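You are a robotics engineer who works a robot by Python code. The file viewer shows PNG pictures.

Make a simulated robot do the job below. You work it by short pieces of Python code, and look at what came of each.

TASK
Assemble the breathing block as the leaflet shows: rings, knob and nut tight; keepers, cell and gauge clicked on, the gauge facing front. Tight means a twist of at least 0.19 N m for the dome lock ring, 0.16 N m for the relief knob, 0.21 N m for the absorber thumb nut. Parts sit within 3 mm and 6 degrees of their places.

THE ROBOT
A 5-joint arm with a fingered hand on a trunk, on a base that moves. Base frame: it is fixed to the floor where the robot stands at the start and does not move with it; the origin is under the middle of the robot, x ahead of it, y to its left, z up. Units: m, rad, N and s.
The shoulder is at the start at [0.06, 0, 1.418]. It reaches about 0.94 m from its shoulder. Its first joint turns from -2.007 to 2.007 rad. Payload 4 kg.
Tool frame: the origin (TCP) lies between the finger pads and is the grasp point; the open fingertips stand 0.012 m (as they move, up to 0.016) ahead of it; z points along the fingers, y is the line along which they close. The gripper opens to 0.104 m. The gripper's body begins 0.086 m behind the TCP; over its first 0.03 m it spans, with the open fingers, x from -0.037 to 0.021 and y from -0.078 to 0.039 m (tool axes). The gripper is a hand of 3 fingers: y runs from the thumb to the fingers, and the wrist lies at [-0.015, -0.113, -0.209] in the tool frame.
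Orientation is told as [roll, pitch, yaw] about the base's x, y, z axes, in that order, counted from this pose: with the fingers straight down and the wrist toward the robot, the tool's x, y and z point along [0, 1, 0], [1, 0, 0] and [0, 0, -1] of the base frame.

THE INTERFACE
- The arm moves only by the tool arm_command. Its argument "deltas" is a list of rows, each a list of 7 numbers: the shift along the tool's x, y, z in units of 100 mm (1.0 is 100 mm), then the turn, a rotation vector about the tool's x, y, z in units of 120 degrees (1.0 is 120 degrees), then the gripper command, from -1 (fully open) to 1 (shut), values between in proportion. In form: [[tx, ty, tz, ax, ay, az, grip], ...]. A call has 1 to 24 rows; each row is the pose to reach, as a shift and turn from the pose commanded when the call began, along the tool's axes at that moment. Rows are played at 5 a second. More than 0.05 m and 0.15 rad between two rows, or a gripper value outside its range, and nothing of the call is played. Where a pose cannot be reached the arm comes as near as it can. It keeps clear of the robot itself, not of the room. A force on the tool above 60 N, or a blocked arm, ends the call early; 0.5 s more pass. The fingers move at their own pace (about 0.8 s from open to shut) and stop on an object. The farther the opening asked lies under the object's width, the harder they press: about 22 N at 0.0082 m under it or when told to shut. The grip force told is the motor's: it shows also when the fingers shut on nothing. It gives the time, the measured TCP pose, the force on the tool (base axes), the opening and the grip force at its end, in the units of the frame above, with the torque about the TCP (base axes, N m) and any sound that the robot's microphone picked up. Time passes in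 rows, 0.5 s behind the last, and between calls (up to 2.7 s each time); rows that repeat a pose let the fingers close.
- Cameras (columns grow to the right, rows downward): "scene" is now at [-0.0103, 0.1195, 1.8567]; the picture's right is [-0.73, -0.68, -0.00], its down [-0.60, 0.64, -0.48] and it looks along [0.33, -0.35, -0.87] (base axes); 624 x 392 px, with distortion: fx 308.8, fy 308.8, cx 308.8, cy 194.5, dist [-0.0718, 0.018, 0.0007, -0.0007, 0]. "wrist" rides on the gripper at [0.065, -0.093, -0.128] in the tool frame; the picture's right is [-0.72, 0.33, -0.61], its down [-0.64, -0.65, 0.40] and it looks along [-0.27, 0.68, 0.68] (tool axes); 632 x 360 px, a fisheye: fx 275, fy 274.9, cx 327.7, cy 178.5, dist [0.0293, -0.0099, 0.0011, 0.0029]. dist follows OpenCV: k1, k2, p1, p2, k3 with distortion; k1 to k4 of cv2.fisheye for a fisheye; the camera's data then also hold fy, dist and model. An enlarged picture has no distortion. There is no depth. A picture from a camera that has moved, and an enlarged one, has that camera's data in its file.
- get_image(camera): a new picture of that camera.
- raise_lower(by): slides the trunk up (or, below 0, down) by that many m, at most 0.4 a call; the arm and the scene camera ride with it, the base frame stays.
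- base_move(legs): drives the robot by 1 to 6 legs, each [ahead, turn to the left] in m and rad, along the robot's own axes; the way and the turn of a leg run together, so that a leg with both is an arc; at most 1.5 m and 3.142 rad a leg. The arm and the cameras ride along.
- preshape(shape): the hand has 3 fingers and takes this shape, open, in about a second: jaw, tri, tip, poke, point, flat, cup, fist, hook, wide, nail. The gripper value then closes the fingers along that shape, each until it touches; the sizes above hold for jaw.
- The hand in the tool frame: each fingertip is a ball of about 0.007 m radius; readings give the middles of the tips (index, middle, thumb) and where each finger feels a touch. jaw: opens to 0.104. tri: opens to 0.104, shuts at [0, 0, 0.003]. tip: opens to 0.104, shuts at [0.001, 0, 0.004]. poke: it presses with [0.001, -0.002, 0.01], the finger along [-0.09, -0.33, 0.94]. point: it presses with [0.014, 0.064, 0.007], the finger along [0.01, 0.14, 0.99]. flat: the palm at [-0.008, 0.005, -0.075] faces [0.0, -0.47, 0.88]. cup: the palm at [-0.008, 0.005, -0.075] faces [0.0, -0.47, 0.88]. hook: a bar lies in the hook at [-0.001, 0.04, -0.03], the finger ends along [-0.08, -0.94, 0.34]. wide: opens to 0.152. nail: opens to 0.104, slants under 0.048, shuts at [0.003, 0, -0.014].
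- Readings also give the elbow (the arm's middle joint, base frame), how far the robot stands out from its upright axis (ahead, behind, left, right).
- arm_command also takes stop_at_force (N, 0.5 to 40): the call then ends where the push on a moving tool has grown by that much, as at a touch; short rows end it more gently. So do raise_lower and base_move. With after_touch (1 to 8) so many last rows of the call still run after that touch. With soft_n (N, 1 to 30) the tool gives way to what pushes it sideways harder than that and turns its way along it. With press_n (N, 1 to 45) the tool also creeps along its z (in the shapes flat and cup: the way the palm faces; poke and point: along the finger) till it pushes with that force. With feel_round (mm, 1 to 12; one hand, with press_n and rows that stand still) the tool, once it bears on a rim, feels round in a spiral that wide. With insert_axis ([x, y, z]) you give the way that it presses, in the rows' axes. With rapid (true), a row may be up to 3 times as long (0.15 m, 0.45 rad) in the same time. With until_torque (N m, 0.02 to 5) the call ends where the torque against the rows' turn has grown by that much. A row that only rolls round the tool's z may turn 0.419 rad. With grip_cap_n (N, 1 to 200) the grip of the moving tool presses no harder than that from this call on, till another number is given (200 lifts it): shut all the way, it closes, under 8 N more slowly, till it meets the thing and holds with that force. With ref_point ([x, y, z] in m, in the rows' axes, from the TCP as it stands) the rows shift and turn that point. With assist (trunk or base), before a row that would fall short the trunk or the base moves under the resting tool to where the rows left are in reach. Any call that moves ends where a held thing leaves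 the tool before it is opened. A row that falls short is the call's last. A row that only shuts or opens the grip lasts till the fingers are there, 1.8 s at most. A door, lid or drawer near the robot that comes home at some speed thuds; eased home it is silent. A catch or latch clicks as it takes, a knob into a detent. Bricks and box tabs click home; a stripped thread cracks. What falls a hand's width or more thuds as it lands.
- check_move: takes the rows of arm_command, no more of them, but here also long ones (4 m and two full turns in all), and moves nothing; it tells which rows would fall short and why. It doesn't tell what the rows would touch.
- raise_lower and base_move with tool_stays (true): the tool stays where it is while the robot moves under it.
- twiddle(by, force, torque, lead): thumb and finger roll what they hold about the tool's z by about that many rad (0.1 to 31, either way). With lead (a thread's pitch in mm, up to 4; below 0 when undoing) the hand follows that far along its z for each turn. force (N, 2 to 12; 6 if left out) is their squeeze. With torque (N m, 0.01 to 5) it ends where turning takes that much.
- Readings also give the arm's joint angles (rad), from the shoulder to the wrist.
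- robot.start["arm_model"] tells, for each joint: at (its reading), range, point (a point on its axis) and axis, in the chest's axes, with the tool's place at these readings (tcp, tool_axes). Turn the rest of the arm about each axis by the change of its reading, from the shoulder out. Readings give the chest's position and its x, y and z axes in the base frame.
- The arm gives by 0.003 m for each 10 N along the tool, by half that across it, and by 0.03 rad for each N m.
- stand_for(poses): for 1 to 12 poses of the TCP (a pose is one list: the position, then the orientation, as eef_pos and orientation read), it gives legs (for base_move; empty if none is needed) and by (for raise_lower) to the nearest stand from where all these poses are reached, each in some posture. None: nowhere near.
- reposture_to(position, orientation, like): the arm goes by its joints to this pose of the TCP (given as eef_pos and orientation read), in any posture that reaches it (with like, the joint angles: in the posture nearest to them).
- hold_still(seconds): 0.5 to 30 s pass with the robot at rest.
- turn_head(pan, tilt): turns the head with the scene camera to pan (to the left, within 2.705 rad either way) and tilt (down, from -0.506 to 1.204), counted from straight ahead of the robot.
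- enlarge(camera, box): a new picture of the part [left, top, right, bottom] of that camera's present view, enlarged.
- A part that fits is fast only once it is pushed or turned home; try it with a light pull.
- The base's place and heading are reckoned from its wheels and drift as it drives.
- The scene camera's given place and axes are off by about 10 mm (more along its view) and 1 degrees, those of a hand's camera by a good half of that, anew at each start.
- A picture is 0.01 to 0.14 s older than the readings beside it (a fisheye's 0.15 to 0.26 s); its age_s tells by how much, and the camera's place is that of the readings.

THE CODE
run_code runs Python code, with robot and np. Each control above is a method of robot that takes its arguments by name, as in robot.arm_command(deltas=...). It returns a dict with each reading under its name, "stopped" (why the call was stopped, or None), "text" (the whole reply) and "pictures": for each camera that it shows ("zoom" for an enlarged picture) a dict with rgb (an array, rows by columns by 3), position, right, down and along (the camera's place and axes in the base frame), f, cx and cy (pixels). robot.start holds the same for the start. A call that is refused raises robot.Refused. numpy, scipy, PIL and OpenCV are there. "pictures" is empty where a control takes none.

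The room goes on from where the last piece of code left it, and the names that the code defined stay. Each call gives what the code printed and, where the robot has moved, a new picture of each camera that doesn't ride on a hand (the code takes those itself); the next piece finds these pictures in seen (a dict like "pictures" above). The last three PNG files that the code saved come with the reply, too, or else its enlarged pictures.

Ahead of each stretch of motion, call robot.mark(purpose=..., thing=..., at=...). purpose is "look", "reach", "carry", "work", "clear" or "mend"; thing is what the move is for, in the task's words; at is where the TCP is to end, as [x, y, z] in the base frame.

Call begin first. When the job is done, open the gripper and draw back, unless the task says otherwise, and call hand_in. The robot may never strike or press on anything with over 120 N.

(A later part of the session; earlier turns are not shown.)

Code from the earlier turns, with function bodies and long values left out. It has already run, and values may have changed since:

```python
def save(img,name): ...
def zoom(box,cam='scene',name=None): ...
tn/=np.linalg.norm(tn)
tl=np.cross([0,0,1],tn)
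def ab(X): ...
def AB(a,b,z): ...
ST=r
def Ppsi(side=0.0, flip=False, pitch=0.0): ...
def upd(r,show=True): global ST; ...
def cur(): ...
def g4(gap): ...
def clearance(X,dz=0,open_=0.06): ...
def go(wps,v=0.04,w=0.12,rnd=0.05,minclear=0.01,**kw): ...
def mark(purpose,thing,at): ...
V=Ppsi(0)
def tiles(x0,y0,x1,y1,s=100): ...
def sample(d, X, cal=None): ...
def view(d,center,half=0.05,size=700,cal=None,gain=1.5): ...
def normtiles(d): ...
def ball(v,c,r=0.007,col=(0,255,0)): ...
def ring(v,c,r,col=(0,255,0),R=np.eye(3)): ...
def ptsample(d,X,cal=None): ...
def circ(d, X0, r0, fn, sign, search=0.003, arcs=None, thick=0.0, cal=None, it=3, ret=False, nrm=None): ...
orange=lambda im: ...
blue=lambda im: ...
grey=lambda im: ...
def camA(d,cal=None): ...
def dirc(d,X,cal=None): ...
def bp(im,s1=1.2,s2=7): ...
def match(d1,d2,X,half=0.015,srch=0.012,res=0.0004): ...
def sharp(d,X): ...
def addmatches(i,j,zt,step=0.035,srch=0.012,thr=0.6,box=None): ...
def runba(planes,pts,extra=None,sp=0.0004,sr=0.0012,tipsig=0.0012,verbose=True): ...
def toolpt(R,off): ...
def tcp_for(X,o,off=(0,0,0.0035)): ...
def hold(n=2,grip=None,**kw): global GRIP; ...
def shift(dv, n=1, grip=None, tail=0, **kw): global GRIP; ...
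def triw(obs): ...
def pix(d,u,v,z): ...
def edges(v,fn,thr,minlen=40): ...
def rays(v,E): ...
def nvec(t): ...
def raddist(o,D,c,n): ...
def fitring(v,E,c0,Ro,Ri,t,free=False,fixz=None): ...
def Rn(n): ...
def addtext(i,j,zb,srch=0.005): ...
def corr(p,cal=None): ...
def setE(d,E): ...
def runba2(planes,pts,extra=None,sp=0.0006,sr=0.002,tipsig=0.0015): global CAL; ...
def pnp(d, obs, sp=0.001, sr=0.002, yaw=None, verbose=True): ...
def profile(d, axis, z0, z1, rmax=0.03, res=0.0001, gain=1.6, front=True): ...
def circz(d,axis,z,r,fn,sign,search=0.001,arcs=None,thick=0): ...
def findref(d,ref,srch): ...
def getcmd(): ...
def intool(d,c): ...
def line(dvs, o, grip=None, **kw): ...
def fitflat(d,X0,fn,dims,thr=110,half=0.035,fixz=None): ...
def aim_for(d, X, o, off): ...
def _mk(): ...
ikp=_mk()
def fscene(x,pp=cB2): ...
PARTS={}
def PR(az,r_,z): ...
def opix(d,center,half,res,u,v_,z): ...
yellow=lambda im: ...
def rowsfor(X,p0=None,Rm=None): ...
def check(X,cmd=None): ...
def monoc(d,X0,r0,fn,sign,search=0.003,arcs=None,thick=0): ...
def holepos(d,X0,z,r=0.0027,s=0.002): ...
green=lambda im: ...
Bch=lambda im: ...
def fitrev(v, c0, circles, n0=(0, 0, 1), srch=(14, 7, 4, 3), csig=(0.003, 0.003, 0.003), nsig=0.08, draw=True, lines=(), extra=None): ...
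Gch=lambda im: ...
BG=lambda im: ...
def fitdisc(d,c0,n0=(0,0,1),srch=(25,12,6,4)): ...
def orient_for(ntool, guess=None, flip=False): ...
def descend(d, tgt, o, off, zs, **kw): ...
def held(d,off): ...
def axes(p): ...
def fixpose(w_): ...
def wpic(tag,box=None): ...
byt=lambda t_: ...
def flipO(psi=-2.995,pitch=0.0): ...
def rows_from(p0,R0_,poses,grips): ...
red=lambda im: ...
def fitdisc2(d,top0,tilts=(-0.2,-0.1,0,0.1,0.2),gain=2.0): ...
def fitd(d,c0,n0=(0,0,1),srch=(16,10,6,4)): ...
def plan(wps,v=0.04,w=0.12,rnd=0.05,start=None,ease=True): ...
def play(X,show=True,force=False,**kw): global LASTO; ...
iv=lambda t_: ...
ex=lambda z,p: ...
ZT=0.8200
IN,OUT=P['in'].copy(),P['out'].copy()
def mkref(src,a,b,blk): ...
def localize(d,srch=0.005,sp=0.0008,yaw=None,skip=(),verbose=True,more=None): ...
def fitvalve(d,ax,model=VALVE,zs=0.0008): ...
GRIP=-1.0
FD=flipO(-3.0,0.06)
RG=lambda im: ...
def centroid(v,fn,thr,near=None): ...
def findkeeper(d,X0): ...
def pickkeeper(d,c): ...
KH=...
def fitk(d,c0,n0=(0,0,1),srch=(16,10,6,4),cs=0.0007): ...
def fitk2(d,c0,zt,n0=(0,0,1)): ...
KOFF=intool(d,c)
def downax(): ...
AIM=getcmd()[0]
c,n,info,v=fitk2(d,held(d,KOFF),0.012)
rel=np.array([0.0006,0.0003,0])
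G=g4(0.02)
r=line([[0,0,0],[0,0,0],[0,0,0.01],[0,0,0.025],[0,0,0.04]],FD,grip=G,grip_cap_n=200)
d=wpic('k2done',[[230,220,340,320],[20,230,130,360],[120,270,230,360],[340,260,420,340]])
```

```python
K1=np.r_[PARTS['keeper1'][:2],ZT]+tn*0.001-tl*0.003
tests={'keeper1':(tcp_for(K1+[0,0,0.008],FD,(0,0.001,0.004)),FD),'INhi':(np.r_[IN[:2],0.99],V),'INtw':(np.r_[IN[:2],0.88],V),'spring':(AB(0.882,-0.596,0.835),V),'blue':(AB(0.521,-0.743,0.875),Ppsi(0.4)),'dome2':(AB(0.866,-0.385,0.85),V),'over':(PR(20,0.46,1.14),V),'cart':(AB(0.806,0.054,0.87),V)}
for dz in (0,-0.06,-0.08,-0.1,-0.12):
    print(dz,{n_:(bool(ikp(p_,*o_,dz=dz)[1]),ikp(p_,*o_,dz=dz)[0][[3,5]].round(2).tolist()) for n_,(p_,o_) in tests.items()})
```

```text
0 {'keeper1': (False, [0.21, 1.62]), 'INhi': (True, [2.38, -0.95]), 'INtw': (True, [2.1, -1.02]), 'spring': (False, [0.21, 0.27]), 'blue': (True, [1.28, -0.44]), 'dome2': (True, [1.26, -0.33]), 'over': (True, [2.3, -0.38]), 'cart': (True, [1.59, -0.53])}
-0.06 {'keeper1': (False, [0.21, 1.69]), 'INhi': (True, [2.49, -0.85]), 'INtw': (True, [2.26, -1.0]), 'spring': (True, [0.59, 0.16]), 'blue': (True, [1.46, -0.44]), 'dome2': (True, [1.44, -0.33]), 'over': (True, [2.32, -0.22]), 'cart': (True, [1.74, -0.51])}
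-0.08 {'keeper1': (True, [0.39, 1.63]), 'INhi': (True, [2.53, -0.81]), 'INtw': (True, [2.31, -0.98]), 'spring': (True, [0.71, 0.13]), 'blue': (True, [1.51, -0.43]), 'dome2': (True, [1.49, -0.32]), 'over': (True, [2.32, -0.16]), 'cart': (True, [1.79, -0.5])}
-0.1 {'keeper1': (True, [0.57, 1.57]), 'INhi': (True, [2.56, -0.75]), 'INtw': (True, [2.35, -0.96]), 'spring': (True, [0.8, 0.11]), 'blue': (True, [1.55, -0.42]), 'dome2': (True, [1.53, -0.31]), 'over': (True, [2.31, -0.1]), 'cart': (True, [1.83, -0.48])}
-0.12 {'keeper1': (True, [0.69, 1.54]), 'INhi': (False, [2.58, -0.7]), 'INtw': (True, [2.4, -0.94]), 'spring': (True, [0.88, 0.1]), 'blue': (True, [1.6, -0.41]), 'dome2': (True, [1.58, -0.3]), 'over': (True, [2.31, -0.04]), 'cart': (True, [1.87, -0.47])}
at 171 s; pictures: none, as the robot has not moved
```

```python
mark('reach','red keeper',K1+[0,0,0.012])
G=g4(0.018)
hov=tcp_for(K1+[0,0,0.009],FD,(0,0.001,0.004))
wps=[(AB(0.52,-0.52,1.02),FD,G),(AB(0.67,-0.38,1.04),FD,G),(AB(0.745,-0.2,1.04),FD,G),(AB(0.75,-0.02,1.04),FD,G),(np.r_[hov[:2],1.01],FD,G)]
X=plan(wps,0.046,0.13,0.08);cl=clearance(X,open_=0.025);print(len(X),cl);assert min(cl.values())>0.03
r=play(X)
def trunk(by,**kw):
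    global AIM
    r=upd(robot.raise_lower(by=by,**kw));AIM=getcmd()[0];print(r['chest position']);return r
print(clearance(np.array([np.r_[hov,FD,G]]),dz=-0.085,open_=0.025))
r=trunk(-0.085)
r=go([(hov+[0,0,0.04],FD,G)],v=0.025)
d=wpic('k1h',tiles(230,190,360,320,130)+[[280,120,380,200]]);save(d['raw']['rgb'],'w.png');dK1=d
c,info,v=findkeeper(d,K1);print(ab(c),info,'pic-aim',ab(d['p']-AIM)*1000);save(v['rgb'],'c.png')
```

```text
19 {'upper': 0.27, 'fore': 0.183, 'hand': 0.089, 'cam': 0.199, 'fing': 0.069, 'thumb': 0.128}
t 175.4 ab [0.7341 0.1134 1.0137] o [0.094, -0.057, -2.836] F [-0.3, 0.0, -0.5] T [0.02, -0.02, 0.04] gap 0.0194 gf 0.1 stop None {"joints allow a turn about the tool's z of": [0.0, 0.0]}
   meas-aim mm [0.5 0.4 3.7]
{'upper': 0.071, 'fore': 0.036, 'hand': 0.15, 'cam': 0.233, 'fing': 0.158, 'thumb': 0.212}
t 176.9 ab [0.7346 0.1133 0.9277] o [0.094, -0.058, -2.836] F [-1.0, -0.8, -0.9] T [0.02, 0.02, -0.01] gap 0.0194 gf 0.1 stop None {}
[0.2252, -0.1913, 1.3361]
t 178.1 ab [0.7343 0.1139 0.8723] o [0.094, -0.058, -2.837] F [-0.7, 0.5, -0.8] T [0.03, -0.01, 0.02] gap 0.0194 gf 0.1 stop None {"joints allow a turn about the tool's z of": [0.0, 0.0]}
   meas-aim mm [ 0.7  0.8 -0.6]
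[0.7329 0.1152 0.8193] {'inl': 0.75, 'sd': array([0.16, 0.04, 0.27]), 'nsd': array([0.002, 0.002])} pic-aim [ 0.7194  1.2976 -0.612 ]
at 178 s; pictures: scene, w.png, c.png
```

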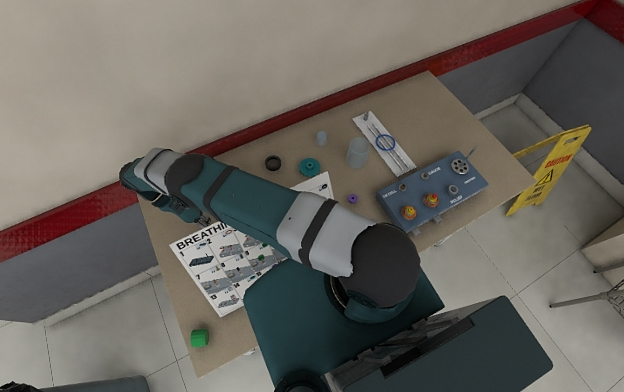

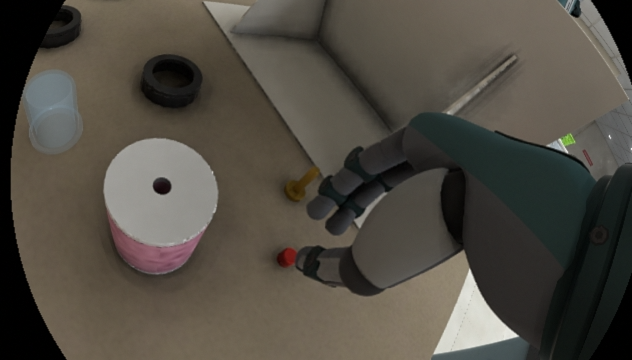

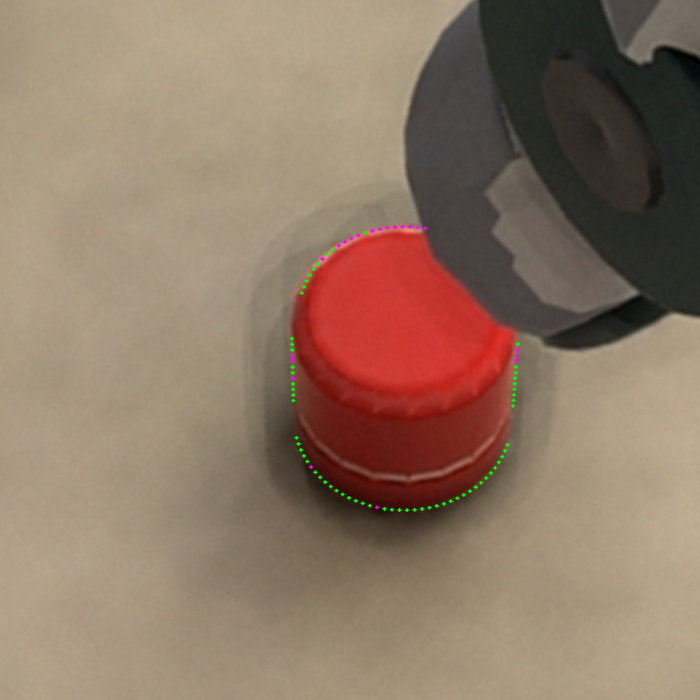

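```python
d['z']+=[zoom(b,'wrist') for b in ([95,130,225,280],[20,60,90,160],[135,50,210,115])];normtiles(d)
a0=aim_for(d,np.r_[c[:2],ZT+0.0086],FD,(-0.0007,0.0012,0.004));a0[2]=0.8328;print(ab(a0))
r=go([(a0+[0,0,0.02],FD,GRIP),(a0+[0,0,0.006],FD,GRIP)],v=0.012,show=False)
r=play(np.array([np.r_[a0+[0,0,z_],FD,GRIP] for z_ in (0.003,0.0015,0.0005,-0.0005,-0.0015,-0.0025)]),stop_at_force=2)
r=hold(1,grip=g4(0.0),grip_cap_n=6);print(ST['fingertips'])
mark('carry','red keeper',IN)
r=line([[0,0,0.003],[0,0,0.008]],FD);print(ST['fingertips'])
d=wpic('k1g',[[280,180,380,280]])
c,n,info,v=fitk2(d,held(d,[-0.0015,0.001,0.012]),0.012);KOFF=intool(d,c);print(KOFF*1000,ab(n),info);save(v['rgb'],'c.png')
```

```text
[0.7336 0.1143 0.8328]
t 181.1 ab [0.7347 0.1154 0.8324] o [0.095, -0.057, -2.836] F [0.0, -0.2, 1.0] T [-0.01, -0.02, 0.02] gap 0.0191 gf 0.0 stop stopped in row 6: the force on the tool changed by as much as was asked; the commanded pose now lies on the row's line, as far along as the tool got {'touch': [None, None, [-0.0042, -0.0188, 0.0109]], "joints allow a turn about the tool's z of": [0.0, 0.0], 'stopped in row 6': "the force on the tool changed by as much as was asked; the commanded pose now lies on the row's line, as far along as the tool got"}
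   meas-aim mm [1.1 1.  2.1]
t 182.4 ab [0.7345 0.1152 0.8322] o [0.095, -0.057, -2.836] F [-0.1, 0.5, 1.4] T [-0.02, 0.02, -0.02] gap 0.0057 gf 6.2 stop None {'mean force': [-0.01, 0.04, 0.63], 'touch': [[0.0048, 0.0064, 0.0039], [-0.0056, 0.0049, 0.0051], [0.0013, -0.0046, 0.0035]], "joints allow a turn about the tool's z of": [0.0, 0.0]}
[[0.0084, 0.0093, 0.0039], [-0.0096, 0.0087, 0.004], [0.001, -0.0105, 0.0029]]
t 183.2 ab [0.7317 0.1153 0.8419] o [0.095, -0.055, -2.836] F [0.6, 0.5, -0.7] T [-0.02, 0.0, 0.0] gap 0.0058 gf 6.0 stop None {'touch': [[0.005, 0.0055, 0.0024], [-0.0058, 0.0044, 0.0045], [0.0007, -0.0059, 0.0035]], "joints allow a turn about the tool's z of": [0.0, 0.0]}
   meas-aim mm [-2.   0.6  1.6]
[[0.0084, 0.0093, 0.0039], [-0.0094, 0.0077, 0.0045], [0.001, -0.0105, 0.0029]]
[-1.5113  0.5652 11.8955] [-0.0304  0.0548  0.998 ] {'inl': 0.93, 'sd': array([0.23, 0.08, 0.19]), 'nsd': array([0.033, 0.021])}
at 183 s; pictures: scene, c.png
```

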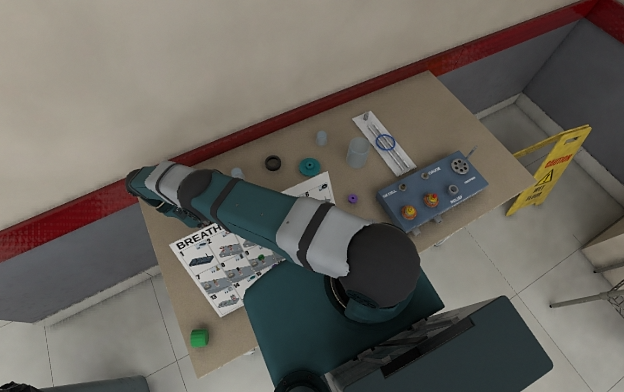

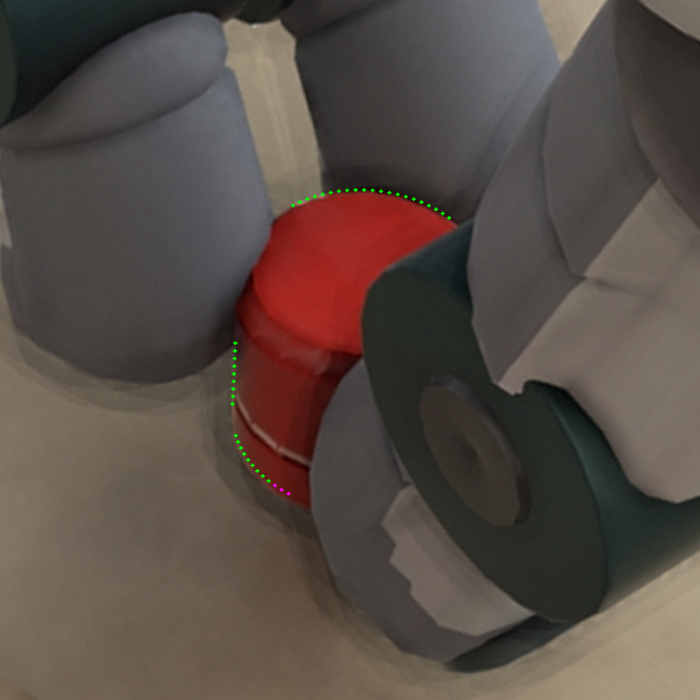

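```python
obs=[]
for t_,uv in (('inh',(365,126)),('k2hov',(200,342)),('d1hov',None),('outl',None)):
    dd=byt(t_)
    if uv is None: continue
    o=circ(dd,pix(dd,*uv,0.893),0.010,blue,-1,0.003,it=4);print(t_,ab(o['X']),o['r'],o['inl']);obs.append((dd,o['dirc']))
REL=triw(obs);print(ab(REL))
for dd,_ in obs:
    o=circ(dd,REL,0.010,blue,-1,0.001);o2=circ(dd,REL-[0,0,0.0008],0.015,blue,1,0.002,arcs=[(-70,70)]);print(ab(o['X']),o['r'],o['inl'],o2['r'])
hov=tcp_for(np.r_[IN[:2],0.9165],FD,KOFF)+AB(0.0016,-0.001,0)
wps=[(AIM+[0,0,0.16]+tn*0.01,FD,GRIP),(AB(0.745,-0.05,1.02),FD,GRIP),(AB(0.735,-0.22,1.02),FD,GRIP),(AB(0.66,-0.37,1.01),FD,GRIP),(hov+[0,0,0.075],FD,GRIP),(hov+[0,0,0.02],FD,GRIP)]
X=plan(wps,0.045,0.13,0.07);X=np.vstack([X,np.r_[hov+[0,0,0.008],FD,GRIP],np.r_[hov,FD,GRIP]]);cl=clearance(X,open_=0.025);print(len(X),cl);assert min(cl.values())>0.015
r=play(X)
FLIPT=tiles(260,190,380,310,140)+[[20,230,130,360],[120,270,240,360],[320,280,430,360]]
d=wpic('k1hov',FLIPT);save(d['raw']['rgb'],'w.png')
x=localize(d,skip=('in','out'))
c,n,info,v=fitk2(d,held(d,KOFF),0.012);print(intool(d,c)*1000,ab(n),info,'to go',ab(IN-c)*1000,'true-aim',ab(held(d,[0,0,0])-AIM)*1000)
v2=view(d,np.r_[IN[:2],0.89],0.035,gain=1.5)
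for r_,z_ in ((0.016,0.8893),(0.014,0.8913),(0.023,0.8705),(0.0012,0.9113)): ring(v2,np.r_[IN[:2],z_],r_)
save(np.hstack([v['rgb'],v2['rgb']]),'c.png')
```

```text
inh [ 0.4612 -0.644   0.893 ] 0.01046646652164678 0.2916666666666667
k2hov [ 0.4583 -0.653   0.893 ] 0.010358865439795513 0.9833333333333333
[ 0.4596 -0.6524  0.8874]
[ 0.4598 -0.6524  0.8874] 0.010602790319513387 0.4583333333333333 0.01646332658312585
[ 0.459  -0.6523  0.8874] 0.010718595197395901 1.0 0.016419820492698408
23 {'upper': 0.115, 'fore': 0.072, 'hand': 0.078, 'cam': 0.187, 'fing': 0.065, 'thumb': 0.127}
t 188.1 ab [ 0.4642 -0.479   0.9281] o [0.091, -0.062, 1.759] F [0.2, -0.4, 0.5] T [0.01, -0.02, 0.01] gap 0.0059 gf 5.8 stop None {'touch': [[0.0043, 0.0054, 0.0026], [-0.0047, 0.0042, 0.0036], [0.0002, -0.0057, 0.0029]], "joints allow a turn about the tool's z of": [0.0, 0.0]}
   meas-aim mm [ 0.7 -0.6 -0.3]
pnp k1hov n 4 rot [-0.1 -0.1 -0.4] shift ab [-1.38  0.38  2.53] res med/max 0.04 0.11
  used [0, 1, 2, 11]
[-1.4982  0.1051 11.8414] [0.0713 0.032  0.9969] {'inl': 0.98, 'sd': array([0.1 , 0.23, 0.19]), 'nsd': array([0.024, 0.034])} to go [ -1.1038   1.0084 -22.6191] true-aim [-0.6201  0.3851  1.3773]
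at 188 s; pictures: scene, w.png, c.png
```

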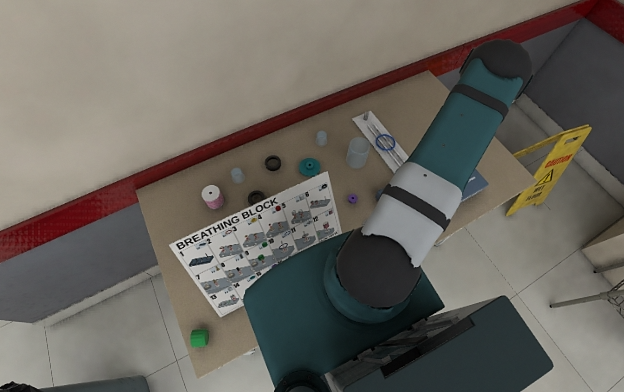

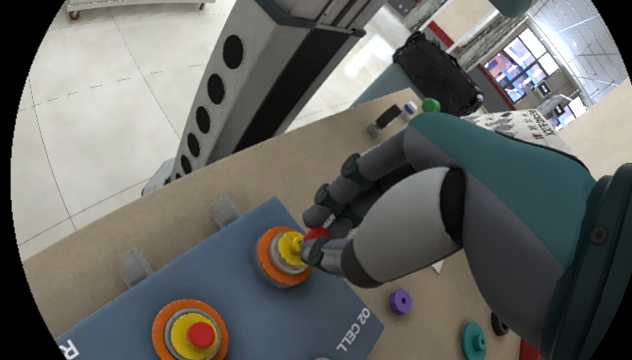

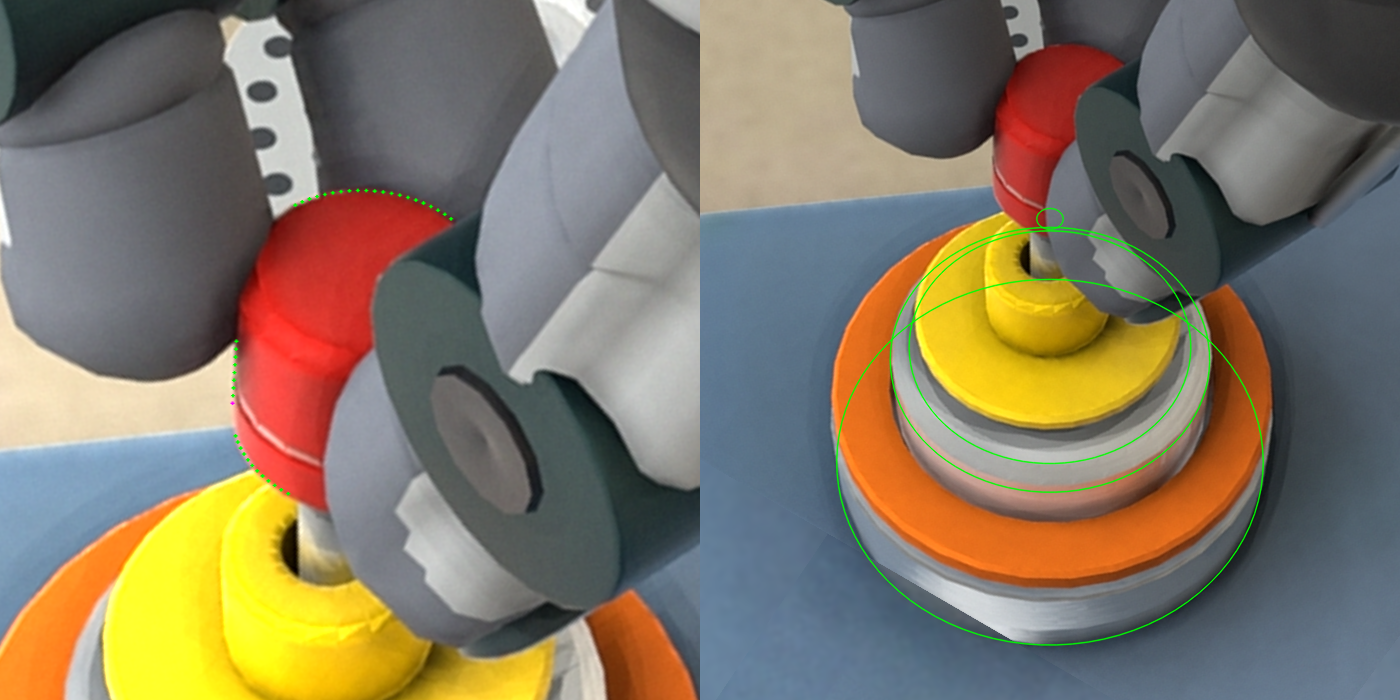

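```python
KOFF=intool(d,c)
r=descend(d,IN,FD,KOFF,[0.9150,0.9135,0.912,0.9108,0.9096,0.9084,0.907],stop_at_force=3)
mark('work','red keeper',AIM-[0,0,0.004])
r=hold(4,grip=1.0,grip_cap_n=14,press_n=12,feel_round=2,insert_axis=downax());AIM=getcmd()[0]
d=wpic('k1p',FLIPT);x=localize(d,skip=('in','out'))
save(profile(d,IN,0.885,0.935,0.02,0.0001),'c.png')
```

```text
t 190.2 ab [ 0.4618 -0.4767  0.9178] o [0.091, -0.062, 1.759] F [-0.7, -0.6, 2.7] T [-0.01, 0.01, 0.0] gap 0.006 gf 6.0 stop stopped in row 7: the force on the tool changed by as much as was asked; the commanded pose now lies on the row's line, as far along as the tool got {'touch': [[0.0037, 0.0049, 0.0019], [-0.0044, 0.0038, 0.0035], [-0.0009, -0.0063, 0.0032]], "joints allow a turn about the tool's z of": [0.0, 0.0], 'heard': 'snap', 'stopped in row 7': "the force on the tool changed by as much as was asked; the commanded pose now lies on the row's line, as far along as the tool got"}
   meas-aim mm [-0.6  0.8  0.3]
t 207.1 ab [ 0.4634 -0.4784  0.9166] o [0.09, -0.062, 1.76] F [4.6, 1.3, 6.1] T [0.05, -0.03, -0.01] gap 0.0036 gf 14.0 stop None {'mean force': [0.93, -1.23, 5.59], 'touch': [[0.0058, 0.0049, 0.002], [-0.0053, 0.0038, 0.004], [0.001, -0.0049, 0.003]], "joints allow a turn about the tool's z of": [0.0, 0.0], 'the tool went since the first touch': [0.0003, -0.0013, -0.001]}
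pnp k1p n 4 rot [-0.1  0.2  1. ] shift ab [-1.04  0.14  0.17] res med/max 0.04 0.07
  used [0, 1, 2, 11]
at 207 s; pictures: scene, c.png
```

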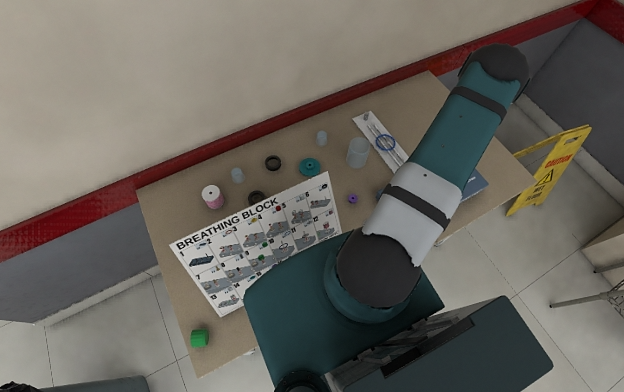

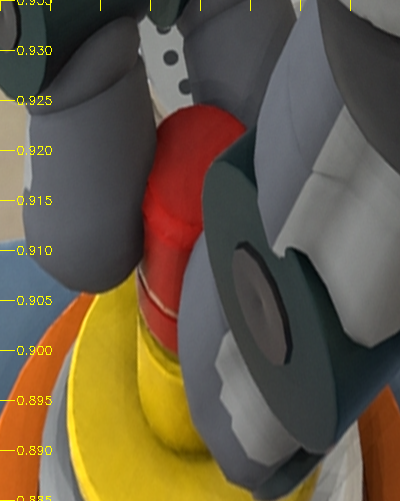

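```python
LASTO=FD
rel=np.array([0.0008,0.0002,0])
r=line([rel+[0,0,z_] for z_ in (0.001,0.002,0.003,0.0038,0.0046)],FD,stop_at_force=9,grip_cap_n=8)
r=hold(2)
mark('clear','red keeper',AIM+[0,0,0.05])
G=g4(0.022)
r=line([[0,0,0],[0,0,0],[0,0,0.01],[0,0,0.025],[0,0,0.04]],FD,grip=G,grip_cap_n=200)
d=wpic('k1done',[[230,220,340,320],[20,230,130,360],[120,270,230,360],[320,280,430,360]]);x=localize(d,skip=('in','out'))
im=profile(d,IN,0.885,0.935,0.02,0.0001)
dd=dK1;DM1=np.r_[PARTS['dome1'][:2],ZT]
o=circ(dd,DM1,0.022,blue,-1,0.004,arcs=[(90,270)],it=4);print(ab(o['X']),o['r'],o['inl']);DM1=o['X']
im2=profile(dd,DM1,0.80,0.90,0.03,0.0002,gain=2);save(np.hstack([im,im2[:500]]),'c.png')
```

```text
t 208.5 ab [ 0.4645 -0.4777  0.919 ] o [0.093, -0.062, 1.76] F [0.3, 1.0, -4.6] T [-0.01, -0.08, 0.01] gap 0.0036 gf 8.0 stop None {'touch': [[0.0056, 0.0068, 0.0033], [-0.0052, 0.0038, 0.0095], [0.001, -0.0035, 0.0022]], "joints allow a turn about the tool's z of": [0.0, 0.0]}
   meas-aim mm [ 0.   0.6 -1.2]
t 208.9 ab [ 0.4644 -0.4778  0.9191] o [0.093, -0.062, 1.76] F [-0.1, 1.3, -5.0] T [-0.03, -0.04, 0.01] gap 0.0034 gf 7.8 stop None {'mean force': [0.33, 0.33, -4.41], 'touch': [[0.0049, 0.0067, 0.0036], [-0.0054, 0.0039, 0.0106], [0.0007, -0.004, 0.0031]], "joints allow a turn about the tool's z of": [0.0, 0.0]}
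t 211.1 ab [ 0.4642 -0.4774  0.9626] o [0.095, -0.061, 1.762] F [-1.0, 0.3, 0.5] T [-0.01, 0.03, -0.05] gap 0.0226 gf 0.0 stop None {"joints allow a turn about the tool's z of": [0.0, 0.0]}
   meas-aim mm [-0.2  0.9  2.4]
pnp k1done n 6 rot [-0.7  0.4  1. ] shift ab [-2.03 -0.53 -2.55] res med/max 0.09 0.14
  used [0, 1, 2, 10, 11, 26]
[ 0.8553 -0.0438  0.82  ] 0.021892634400194916 0.9836065573770492
Traceback (most recent call last):
  File "code106", line 13, in <module>
    im2=profile(dd,DM1,0.80,0.90,0.03,0.0002,gain=2);save(np.hstack([im,im2[:500]]),'c.png')
                                                          ~~~~~~~~~^^^^^^^^^^^^^^^^
ValueError: all the input array dimensions except for the concatenation axis must match exactly, but along dimension 0, the array at index 0 has size 501 and the array at index 1 has size 500
at 211 s; pictures: scene, 1260_zoom.png, 1261_zoom.png, 1262_zoom.png
```

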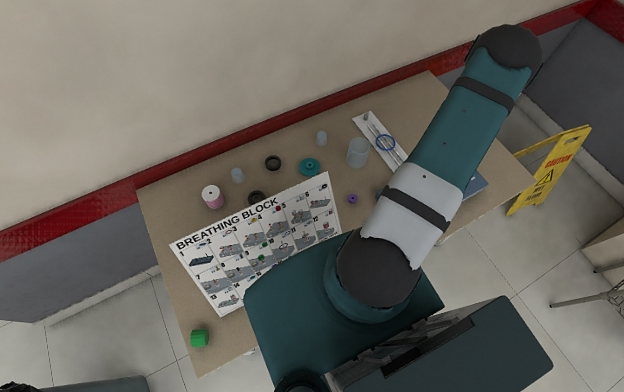

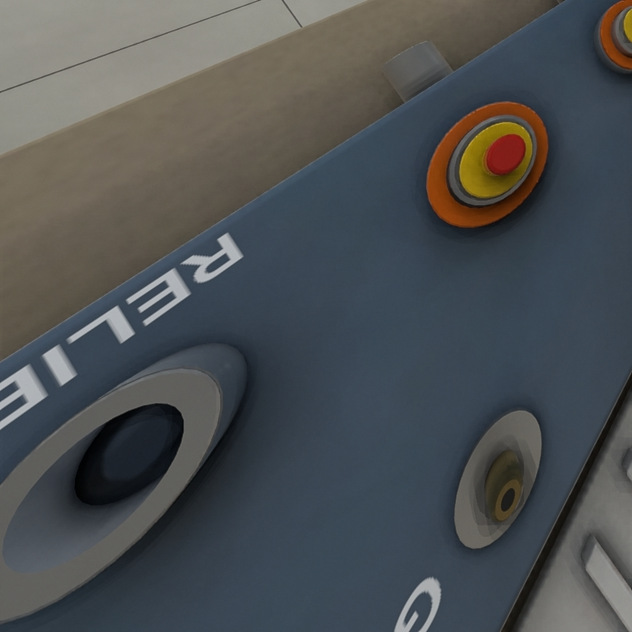

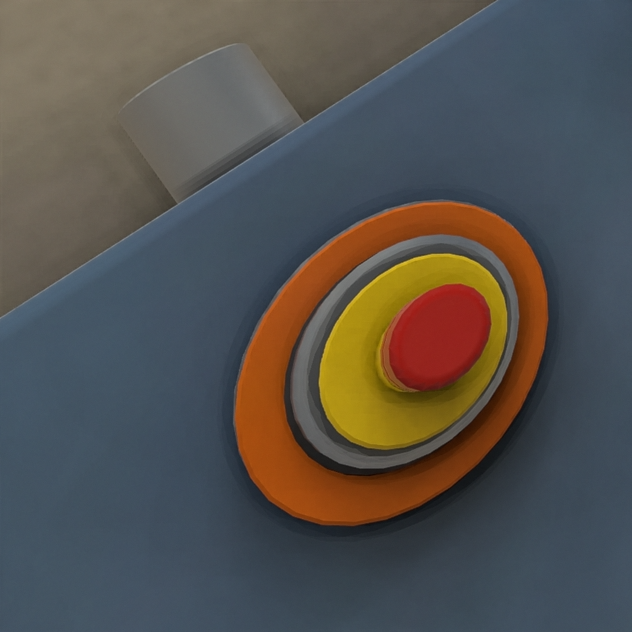

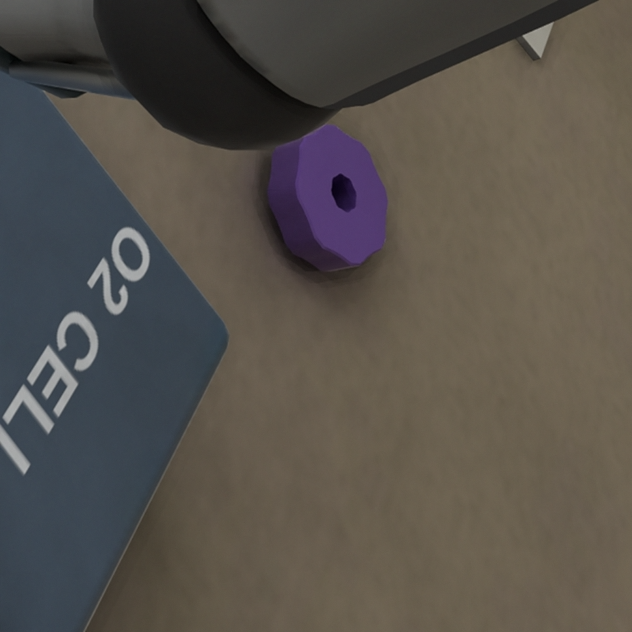

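```python
def hs(*ims):
    h=max(i.shape[0] for i in ims);return np.hstack([np.pad(i,((0,h-i.shape[0]),(0,0),(0,0))) for i in ims])
RB=np.r_[PARTS['ringB'][:2],ZT]
o=circ(dd,RB,0.028,grey,1,0.005,arcs=[(95,265)],it=4);print('ringB',ab(o['X']),o['r'],o['inl']);RB=o['X']
im3=profile(dd,RB,0.785,0.885,0.035,0.0002,gain=3)
save(hs(im,im2,im3),'c.png')
```

```text
ringB [ 0.7486 -0.0683  0.82  ] 0.029416744545633616 0.42105263157894735
at 211 s; pictures: c.png
```

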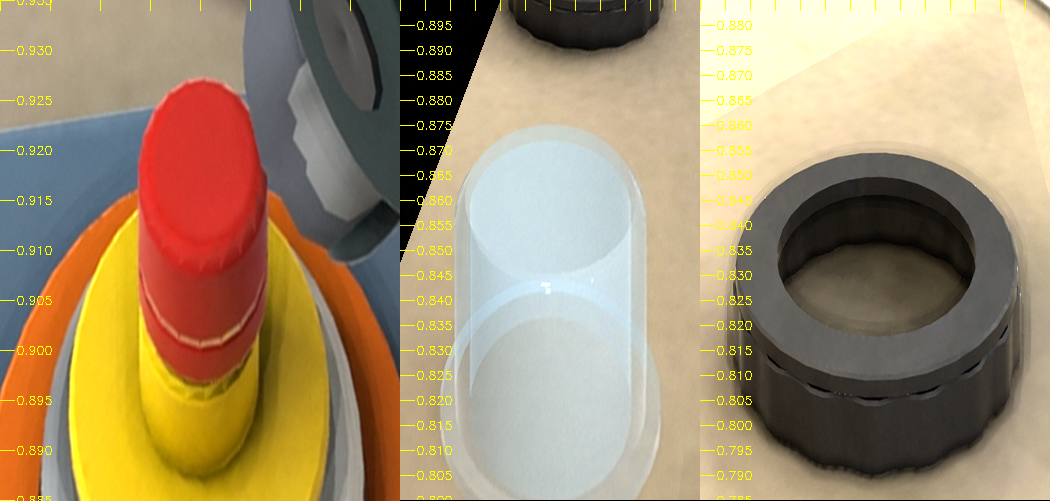

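```python
DM2=np.r_[PARTS['dome2'][:2],ZT]+AB(-0.003,0.002,0)
mark('reach','dome',DM2+[0,0,0.03])
G=g4(0.06);VP=Ppsi(0,pitch=0.015)
hov=tcp_for(DM2+[0,0,0.03],VP,(0,0.0,0.004))
wps=[(AB(0.53,-0.48,1.02),(3.55,-2.3),G),(AB(0.68,-0.44,1.03),(3.0,-1.05),G),(AB(0.82,-0.40,0.99),(2.55,-0.1),G),(hov+[0,0,0.075],VP,G)]
X=plan(wps,0.044,0.14,0.08);X=np.vstack([X,np.r_[hov+[0,0,0.06],VP,G],np.r_[hov+[0,0,0.05],VP,G]]);cl=clearance(X,open_=0.04);print(len(X),cl);assert min(cl.values())>0.02
r=play(X)
d=wpic('dm2h',tiles(220,190,360,330,140));save(d['raw']['rgb'],'w.png')
o=circ(d,DM2,0.022,blue,-1,0.005,arcs=[(60,240)],it=4);print(ab(o['X']),o['r'],o['inl'],'pic-aim',ab(d['p']-AIM)*1000)
v=view(d,DM2+[0,0,0.02],0.04,gain=1.6)
for r_,z_ in ((0.022,0),(0.019,0.039),(0.0165,0.041)): ring(v,o['X']+[0,0,z_],r_)
save(v['rgb'],'c.png')
```

```text
24 {'upper': 0.257, 'fore': 0.116, 'hand': 0.129, 'cam': 0.109, 'fing': 0.154, 'thumb': 0.185}
t 216.2 ab [ 0.8645 -0.3851  0.9037] o [-0.002, -0.013, -0.606] F [-0.4, -0.1, 0.5] T [0.01, 0.01, 0.03] gap 0.0585 gf 0.0 stop None {"joints allow a turn about the tool's z of": [0.0, 0.0]}
   meas-aim mm [ 0.  -0.5 -0.3]
[ 0.8645 -0.3834  0.82  ] 0.022395246554931695 0.9 pic-aim [-0.5206  1.2243  1.3679]
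at 216 s; pictures: scene, w.png, c.png
```

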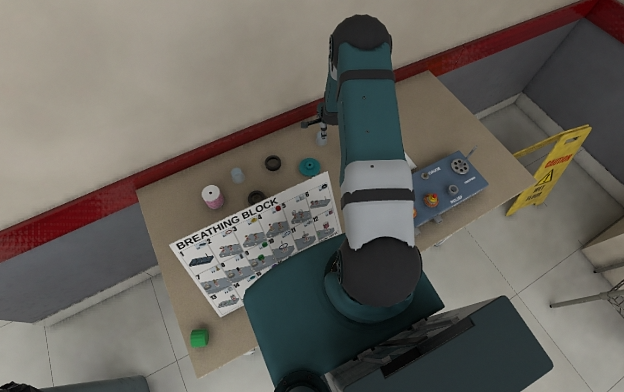

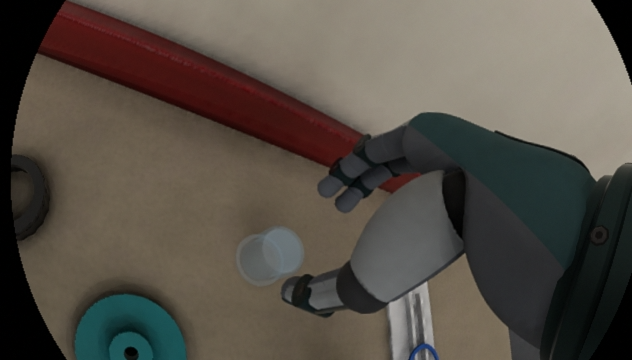

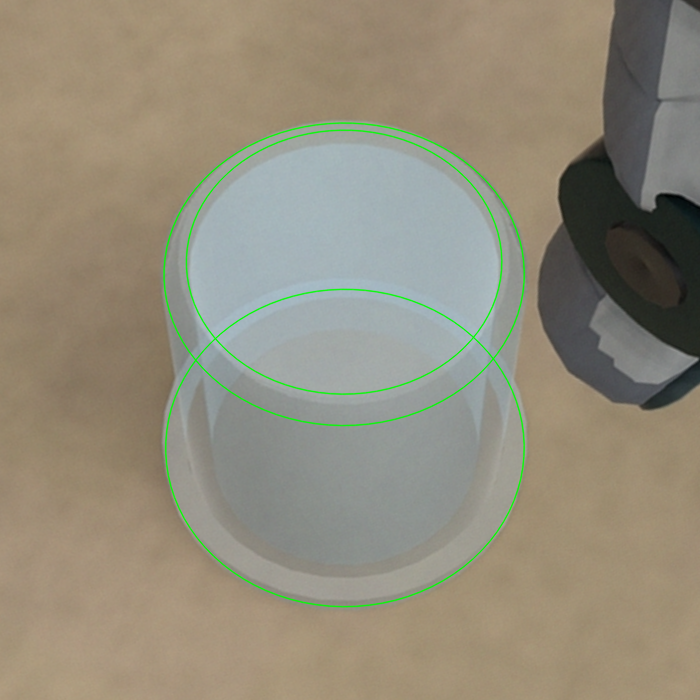

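```python
DOME=[(0.022,0.0,[(95,200)],blue,-1)];DOMEL=[(0.019,0.008,0.018,1,blue,-1)]
def pickcyl(d,c,h,o_,off=(0,0.0008,0.004),cap=8):
    a0=aim_for(d,np.r_[c[:2],ZT+h],o_,off);a0[2]=ZT+h+off[2]
    r=go([(a0+[0,0,0.025],o_,GRIP),(a0,o_,GRIP)],v=0.016,show=False)
    r=hold(1,grip=1.0,grip_cap_n=cap);print(ST['fingertips']);return r
pickcyl(d,o['X'],0.027,VP)
mark('carry','dome',OUT)
DMOFF=np.array([0,0.0008,0.031])
hov=tcp_for(np.r_[OUT[:2],0.925],VP,DMOFF)
wps=[(AIM+[0,0,0.14],VP,1),(AB(0.65,-0.50,1.02),VP,1),(hov+[0,0,0.04],VP,1),(hov+[0,0,0.015],VP,1)]
X=plan(wps,0.042,0.13,0.06);X=np.vstack([X,np.r_[hov+[0,0,0.006],VP,1],np.r_[hov,VP,1]]);cl=clearance(X,open_=0.03);print(len(X),cl);assert min(cl.values())>0.015
r=play(X)
NORMT=tiles(240,190,380,320,140)+tiles(130,60,400,190,135)+[[120,190,240,290]]
d=wpic('dm2hov',NORMT);save(d['raw']['rgb'],'w.png');x=localize(d,skip=('in','out'))
v=view(d,held(d,DMOFF)+[0,0,0.008],0.04,gain=1.6);save(v['rgb'],'c.png')
```

```text
t 219.2 ab [ 0.8653 -0.3841  0.8511] o [-0.002, -0.013, -0.606] F [0.5, -0.1, 0.8] T [0.02, 0.01, 0.0] gap 0.0318 gf 5.9 stop None {'mean force': [-0.22, 0.08, 0.36], 'touch': [[0.008, 0.0177, 0.0041], [-0.0053, 0.0163, 0.0035], [0.0008, -0.021, 0.0026]], "joints allow a turn about the tool's z of": [0.0, 0.0]}
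[[0.0084, 0.0216, 0.0038], [-0.0076, 0.0218, 0.0038], [-0.0009, -0.0264, 0.0032]]
17 {'upper': 0.238, 'fore': 0.105, 'hand': 0.128, 'cam': 0.115, 'fing': 0.243, 'thumb': 0.194}
t 223.0 ab [ 0.4624 -0.5658  0.9552] o [0.0, -0.016, -1.444] F [0.2, -0.3, -0.3] T [0.01, 0.01, 0.04] gap 0.0308 gf 7.6 stop None {'touch': [[0.0079, 0.0171, 0.0039], [-0.007, 0.016, 0.0029], [0.0012, -0.0205, 0.0031]], "joints allow a turn about the tool's z of": [0.0, 0.0]}
   meas-aim mm [ 0.3 -1.1 -0.8]
pnp dm2hov n 18 rot [ 1.2 -2.3 -0.5] shift ab [ 1.02  0.51 -0.81] res med/max 0.07 0.45
  used [3, 4, 5, 10, 11, 12, 13, 14, 15, 16, 17, 18, 'o2port', 'ah0', 'ah1', 'ah2', 'ah3', 'ah4']
at 223 s; pictures: scene, w.png, c.png
```

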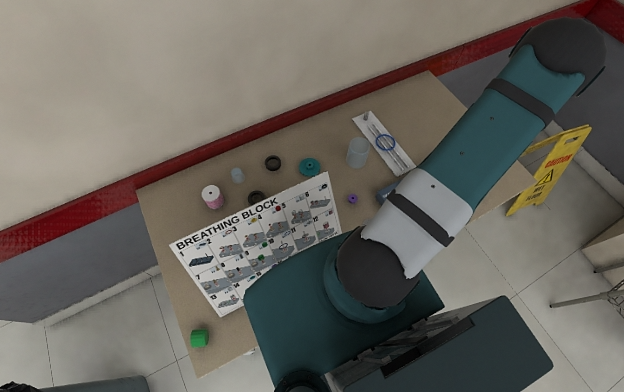

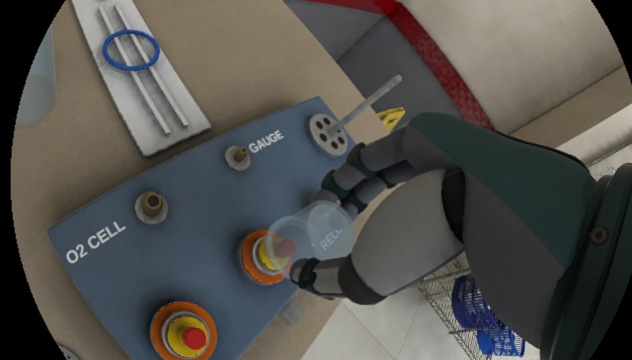

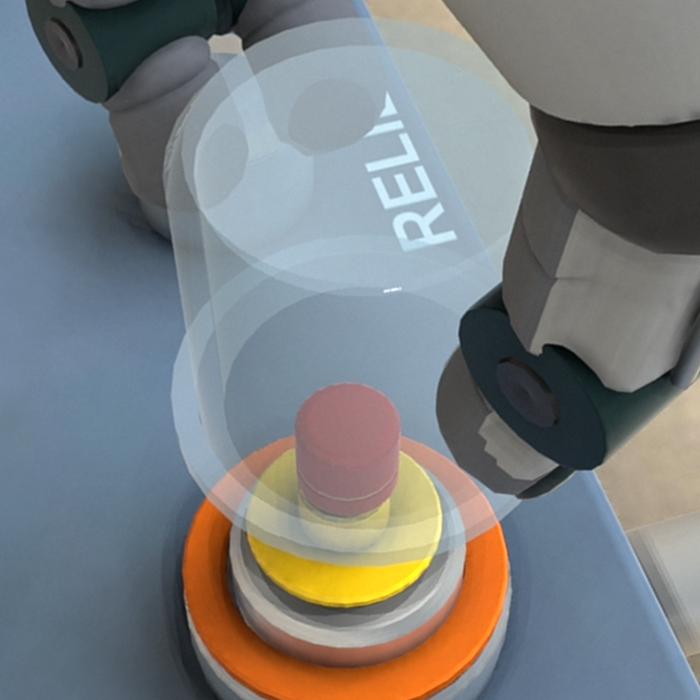

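```python
Bl=lambda im:im[...,2]
DOME=[(0.022,0.0,[(60,215)],Bl,-1),(0.0165,0.0,[(-30,100)],Bl,1),(0.0163,0.039,[(-20,200)],Bl,-1)];DOMEL=[(0.019,0.008,0.02,1,Bl,-1)]
def fitdome(d,c0,n0=(0,0,1),srch=(20,10,6,4)):
    v=view(d,np.array(c0)+[0,0,0.016],0.04,gain=1.6);c,n,info=fitrev(v,c0,DOME,n0,lines=DOMEL,srch=srch,csig=(0.002,0.002,0.0007),nsig=0.06);return c,n,info,v
c,n,info,v=fitdome(d,held(d,[0,-0.001,0.031]));print(intool(d,c)*1000,ab(n),info,'to go',ab(OUT-c)*1000,'true-aim',ab(held(d,[0,0,0])-AIM)*1000);save(v['rgb'],'c.png')
```

```text
[ 0.7002 -3.4333 26.9352] [0.0155 0.002  0.9999] {'inl': 0.8, 'sd': array([0.03, 0.07, 0.09]), 'nsd': array([0.001, 0.001])} to go [  0.929   -4.592  -34.1304] true-aim [-0.3299  0.3399  0.4229]
at 223 s; pictures: c.png
```

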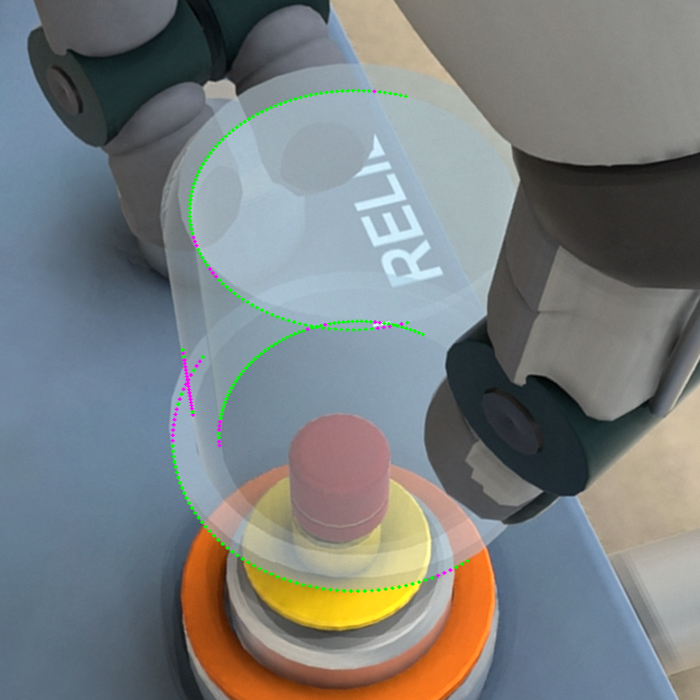

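```python
DOME=[(0.0225,0.0,[(60,215)],Bl,-1),(0.0169,0.0,[(-30,100)],Bl,1),(0.0167,0.040,[(-20,200)],Bl,-1)];DOMEL=[(0.0195,0.008,0.02,1,Bl,-1)]
def fitdome(d,c0,zt,n0=(0,0,1),srch=(20,10,6,4)):
    v=view(d,np.array(c0)+[0,0,0.016],0.04,gain=1.6);c,n,info=fitrev(v,c0,DOME,n0,lines=DOMEL,srch=srch,csig=(0.002,0.002,0.002),nsig=0.06,extra=lambda c,n:[(intool(d,c)[2]-zt)/0.00005]);return c,n,info,v
c,n,info,v=fitdome(d,held(d,[-0.001,-0.001,0.031]),0.0308);DMOFF=intool(d,c);print(DMOFF*1000,ab(n),info,'to go',ab(OUT-c)*1000)
OD=orient_for(d['R'].T@n);print(OD,VP)
r=descend(d,OUT,OD,DMOFF,[0.919,0.910,0.901,0.896],show=False)
r=play(np.array([np.r_[AIM-[0,0,z_],OD,GRIP] for z_ in (0.003,0.0055,0.008,0.0105,0.0125,0.014)]),stop_at_force=4)
d=wpic('dm2d',NORMT);x=localize(d,skip=('in','out'))
print('bottom',ab(held(d,DMOFF)-OUT)*1000,held(d,DMOFF)[2])
v=view(d,np.r_[OUT[:2],0.895],0.04,gain=1.6);save(v['rgb'],'c.png')
```

```text
[-0.8531 -1.2913 30.7684] [0.0149 0.0026 0.9999] {'inl': 0.82, 'sd': array([0.02, 0.04, 0.04]), 'nsd': array([0.001, 0.001])} to go [  1.7406  -2.0188 -30.3338]
(np.float64(2.475499552225473), np.float64(0.021324192629347188)) (np.float64(2.4807320164580124), np.float64(4.587972475951002e-05))
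t 226.1 ab [ 0.4637 -0.5677  0.9158] o [0.013, -0.017, -1.461] F [-0.5, -0.6, 1.4] T [0.01, -0.03, -0.01] gap 0.0316 gf 8.6 stop stopped in row 6: the force on the tool changed by as much as was asked; the commanded pose now lies on the row's line, as far along as the tool got {'touch': [[0.0078, 0.0171, 0.0035], [-0.0069, 0.0157, 0.0029], [-0.0004, -0.0203, 0.0026]], "joints allow a turn about the tool's z of": [0.0, 0.0], 'stopped in row 6': "the force on the tool changed by as much as was asked; the commanded pose now lies on the row's line, as far along as the tool got"}
   meas-aim mm [ 0.2 -0.9  3.4]
pnp dm2d n 14 rot [ 0.8 -0.8 -0.8] shift ab [0.51 0.28 0.36] res med/max 0.04 0.47
  used [4, 5, 11, 12, 13, 14, 15, 17, 'o2port', 'ah0', 'ah1', 'ah2', 'ah3', 'ah4']
bottom [  0.1274   0.0626 -11.2922] 0.8839948481490641
at 226 s; pictures: scene, c.png
```

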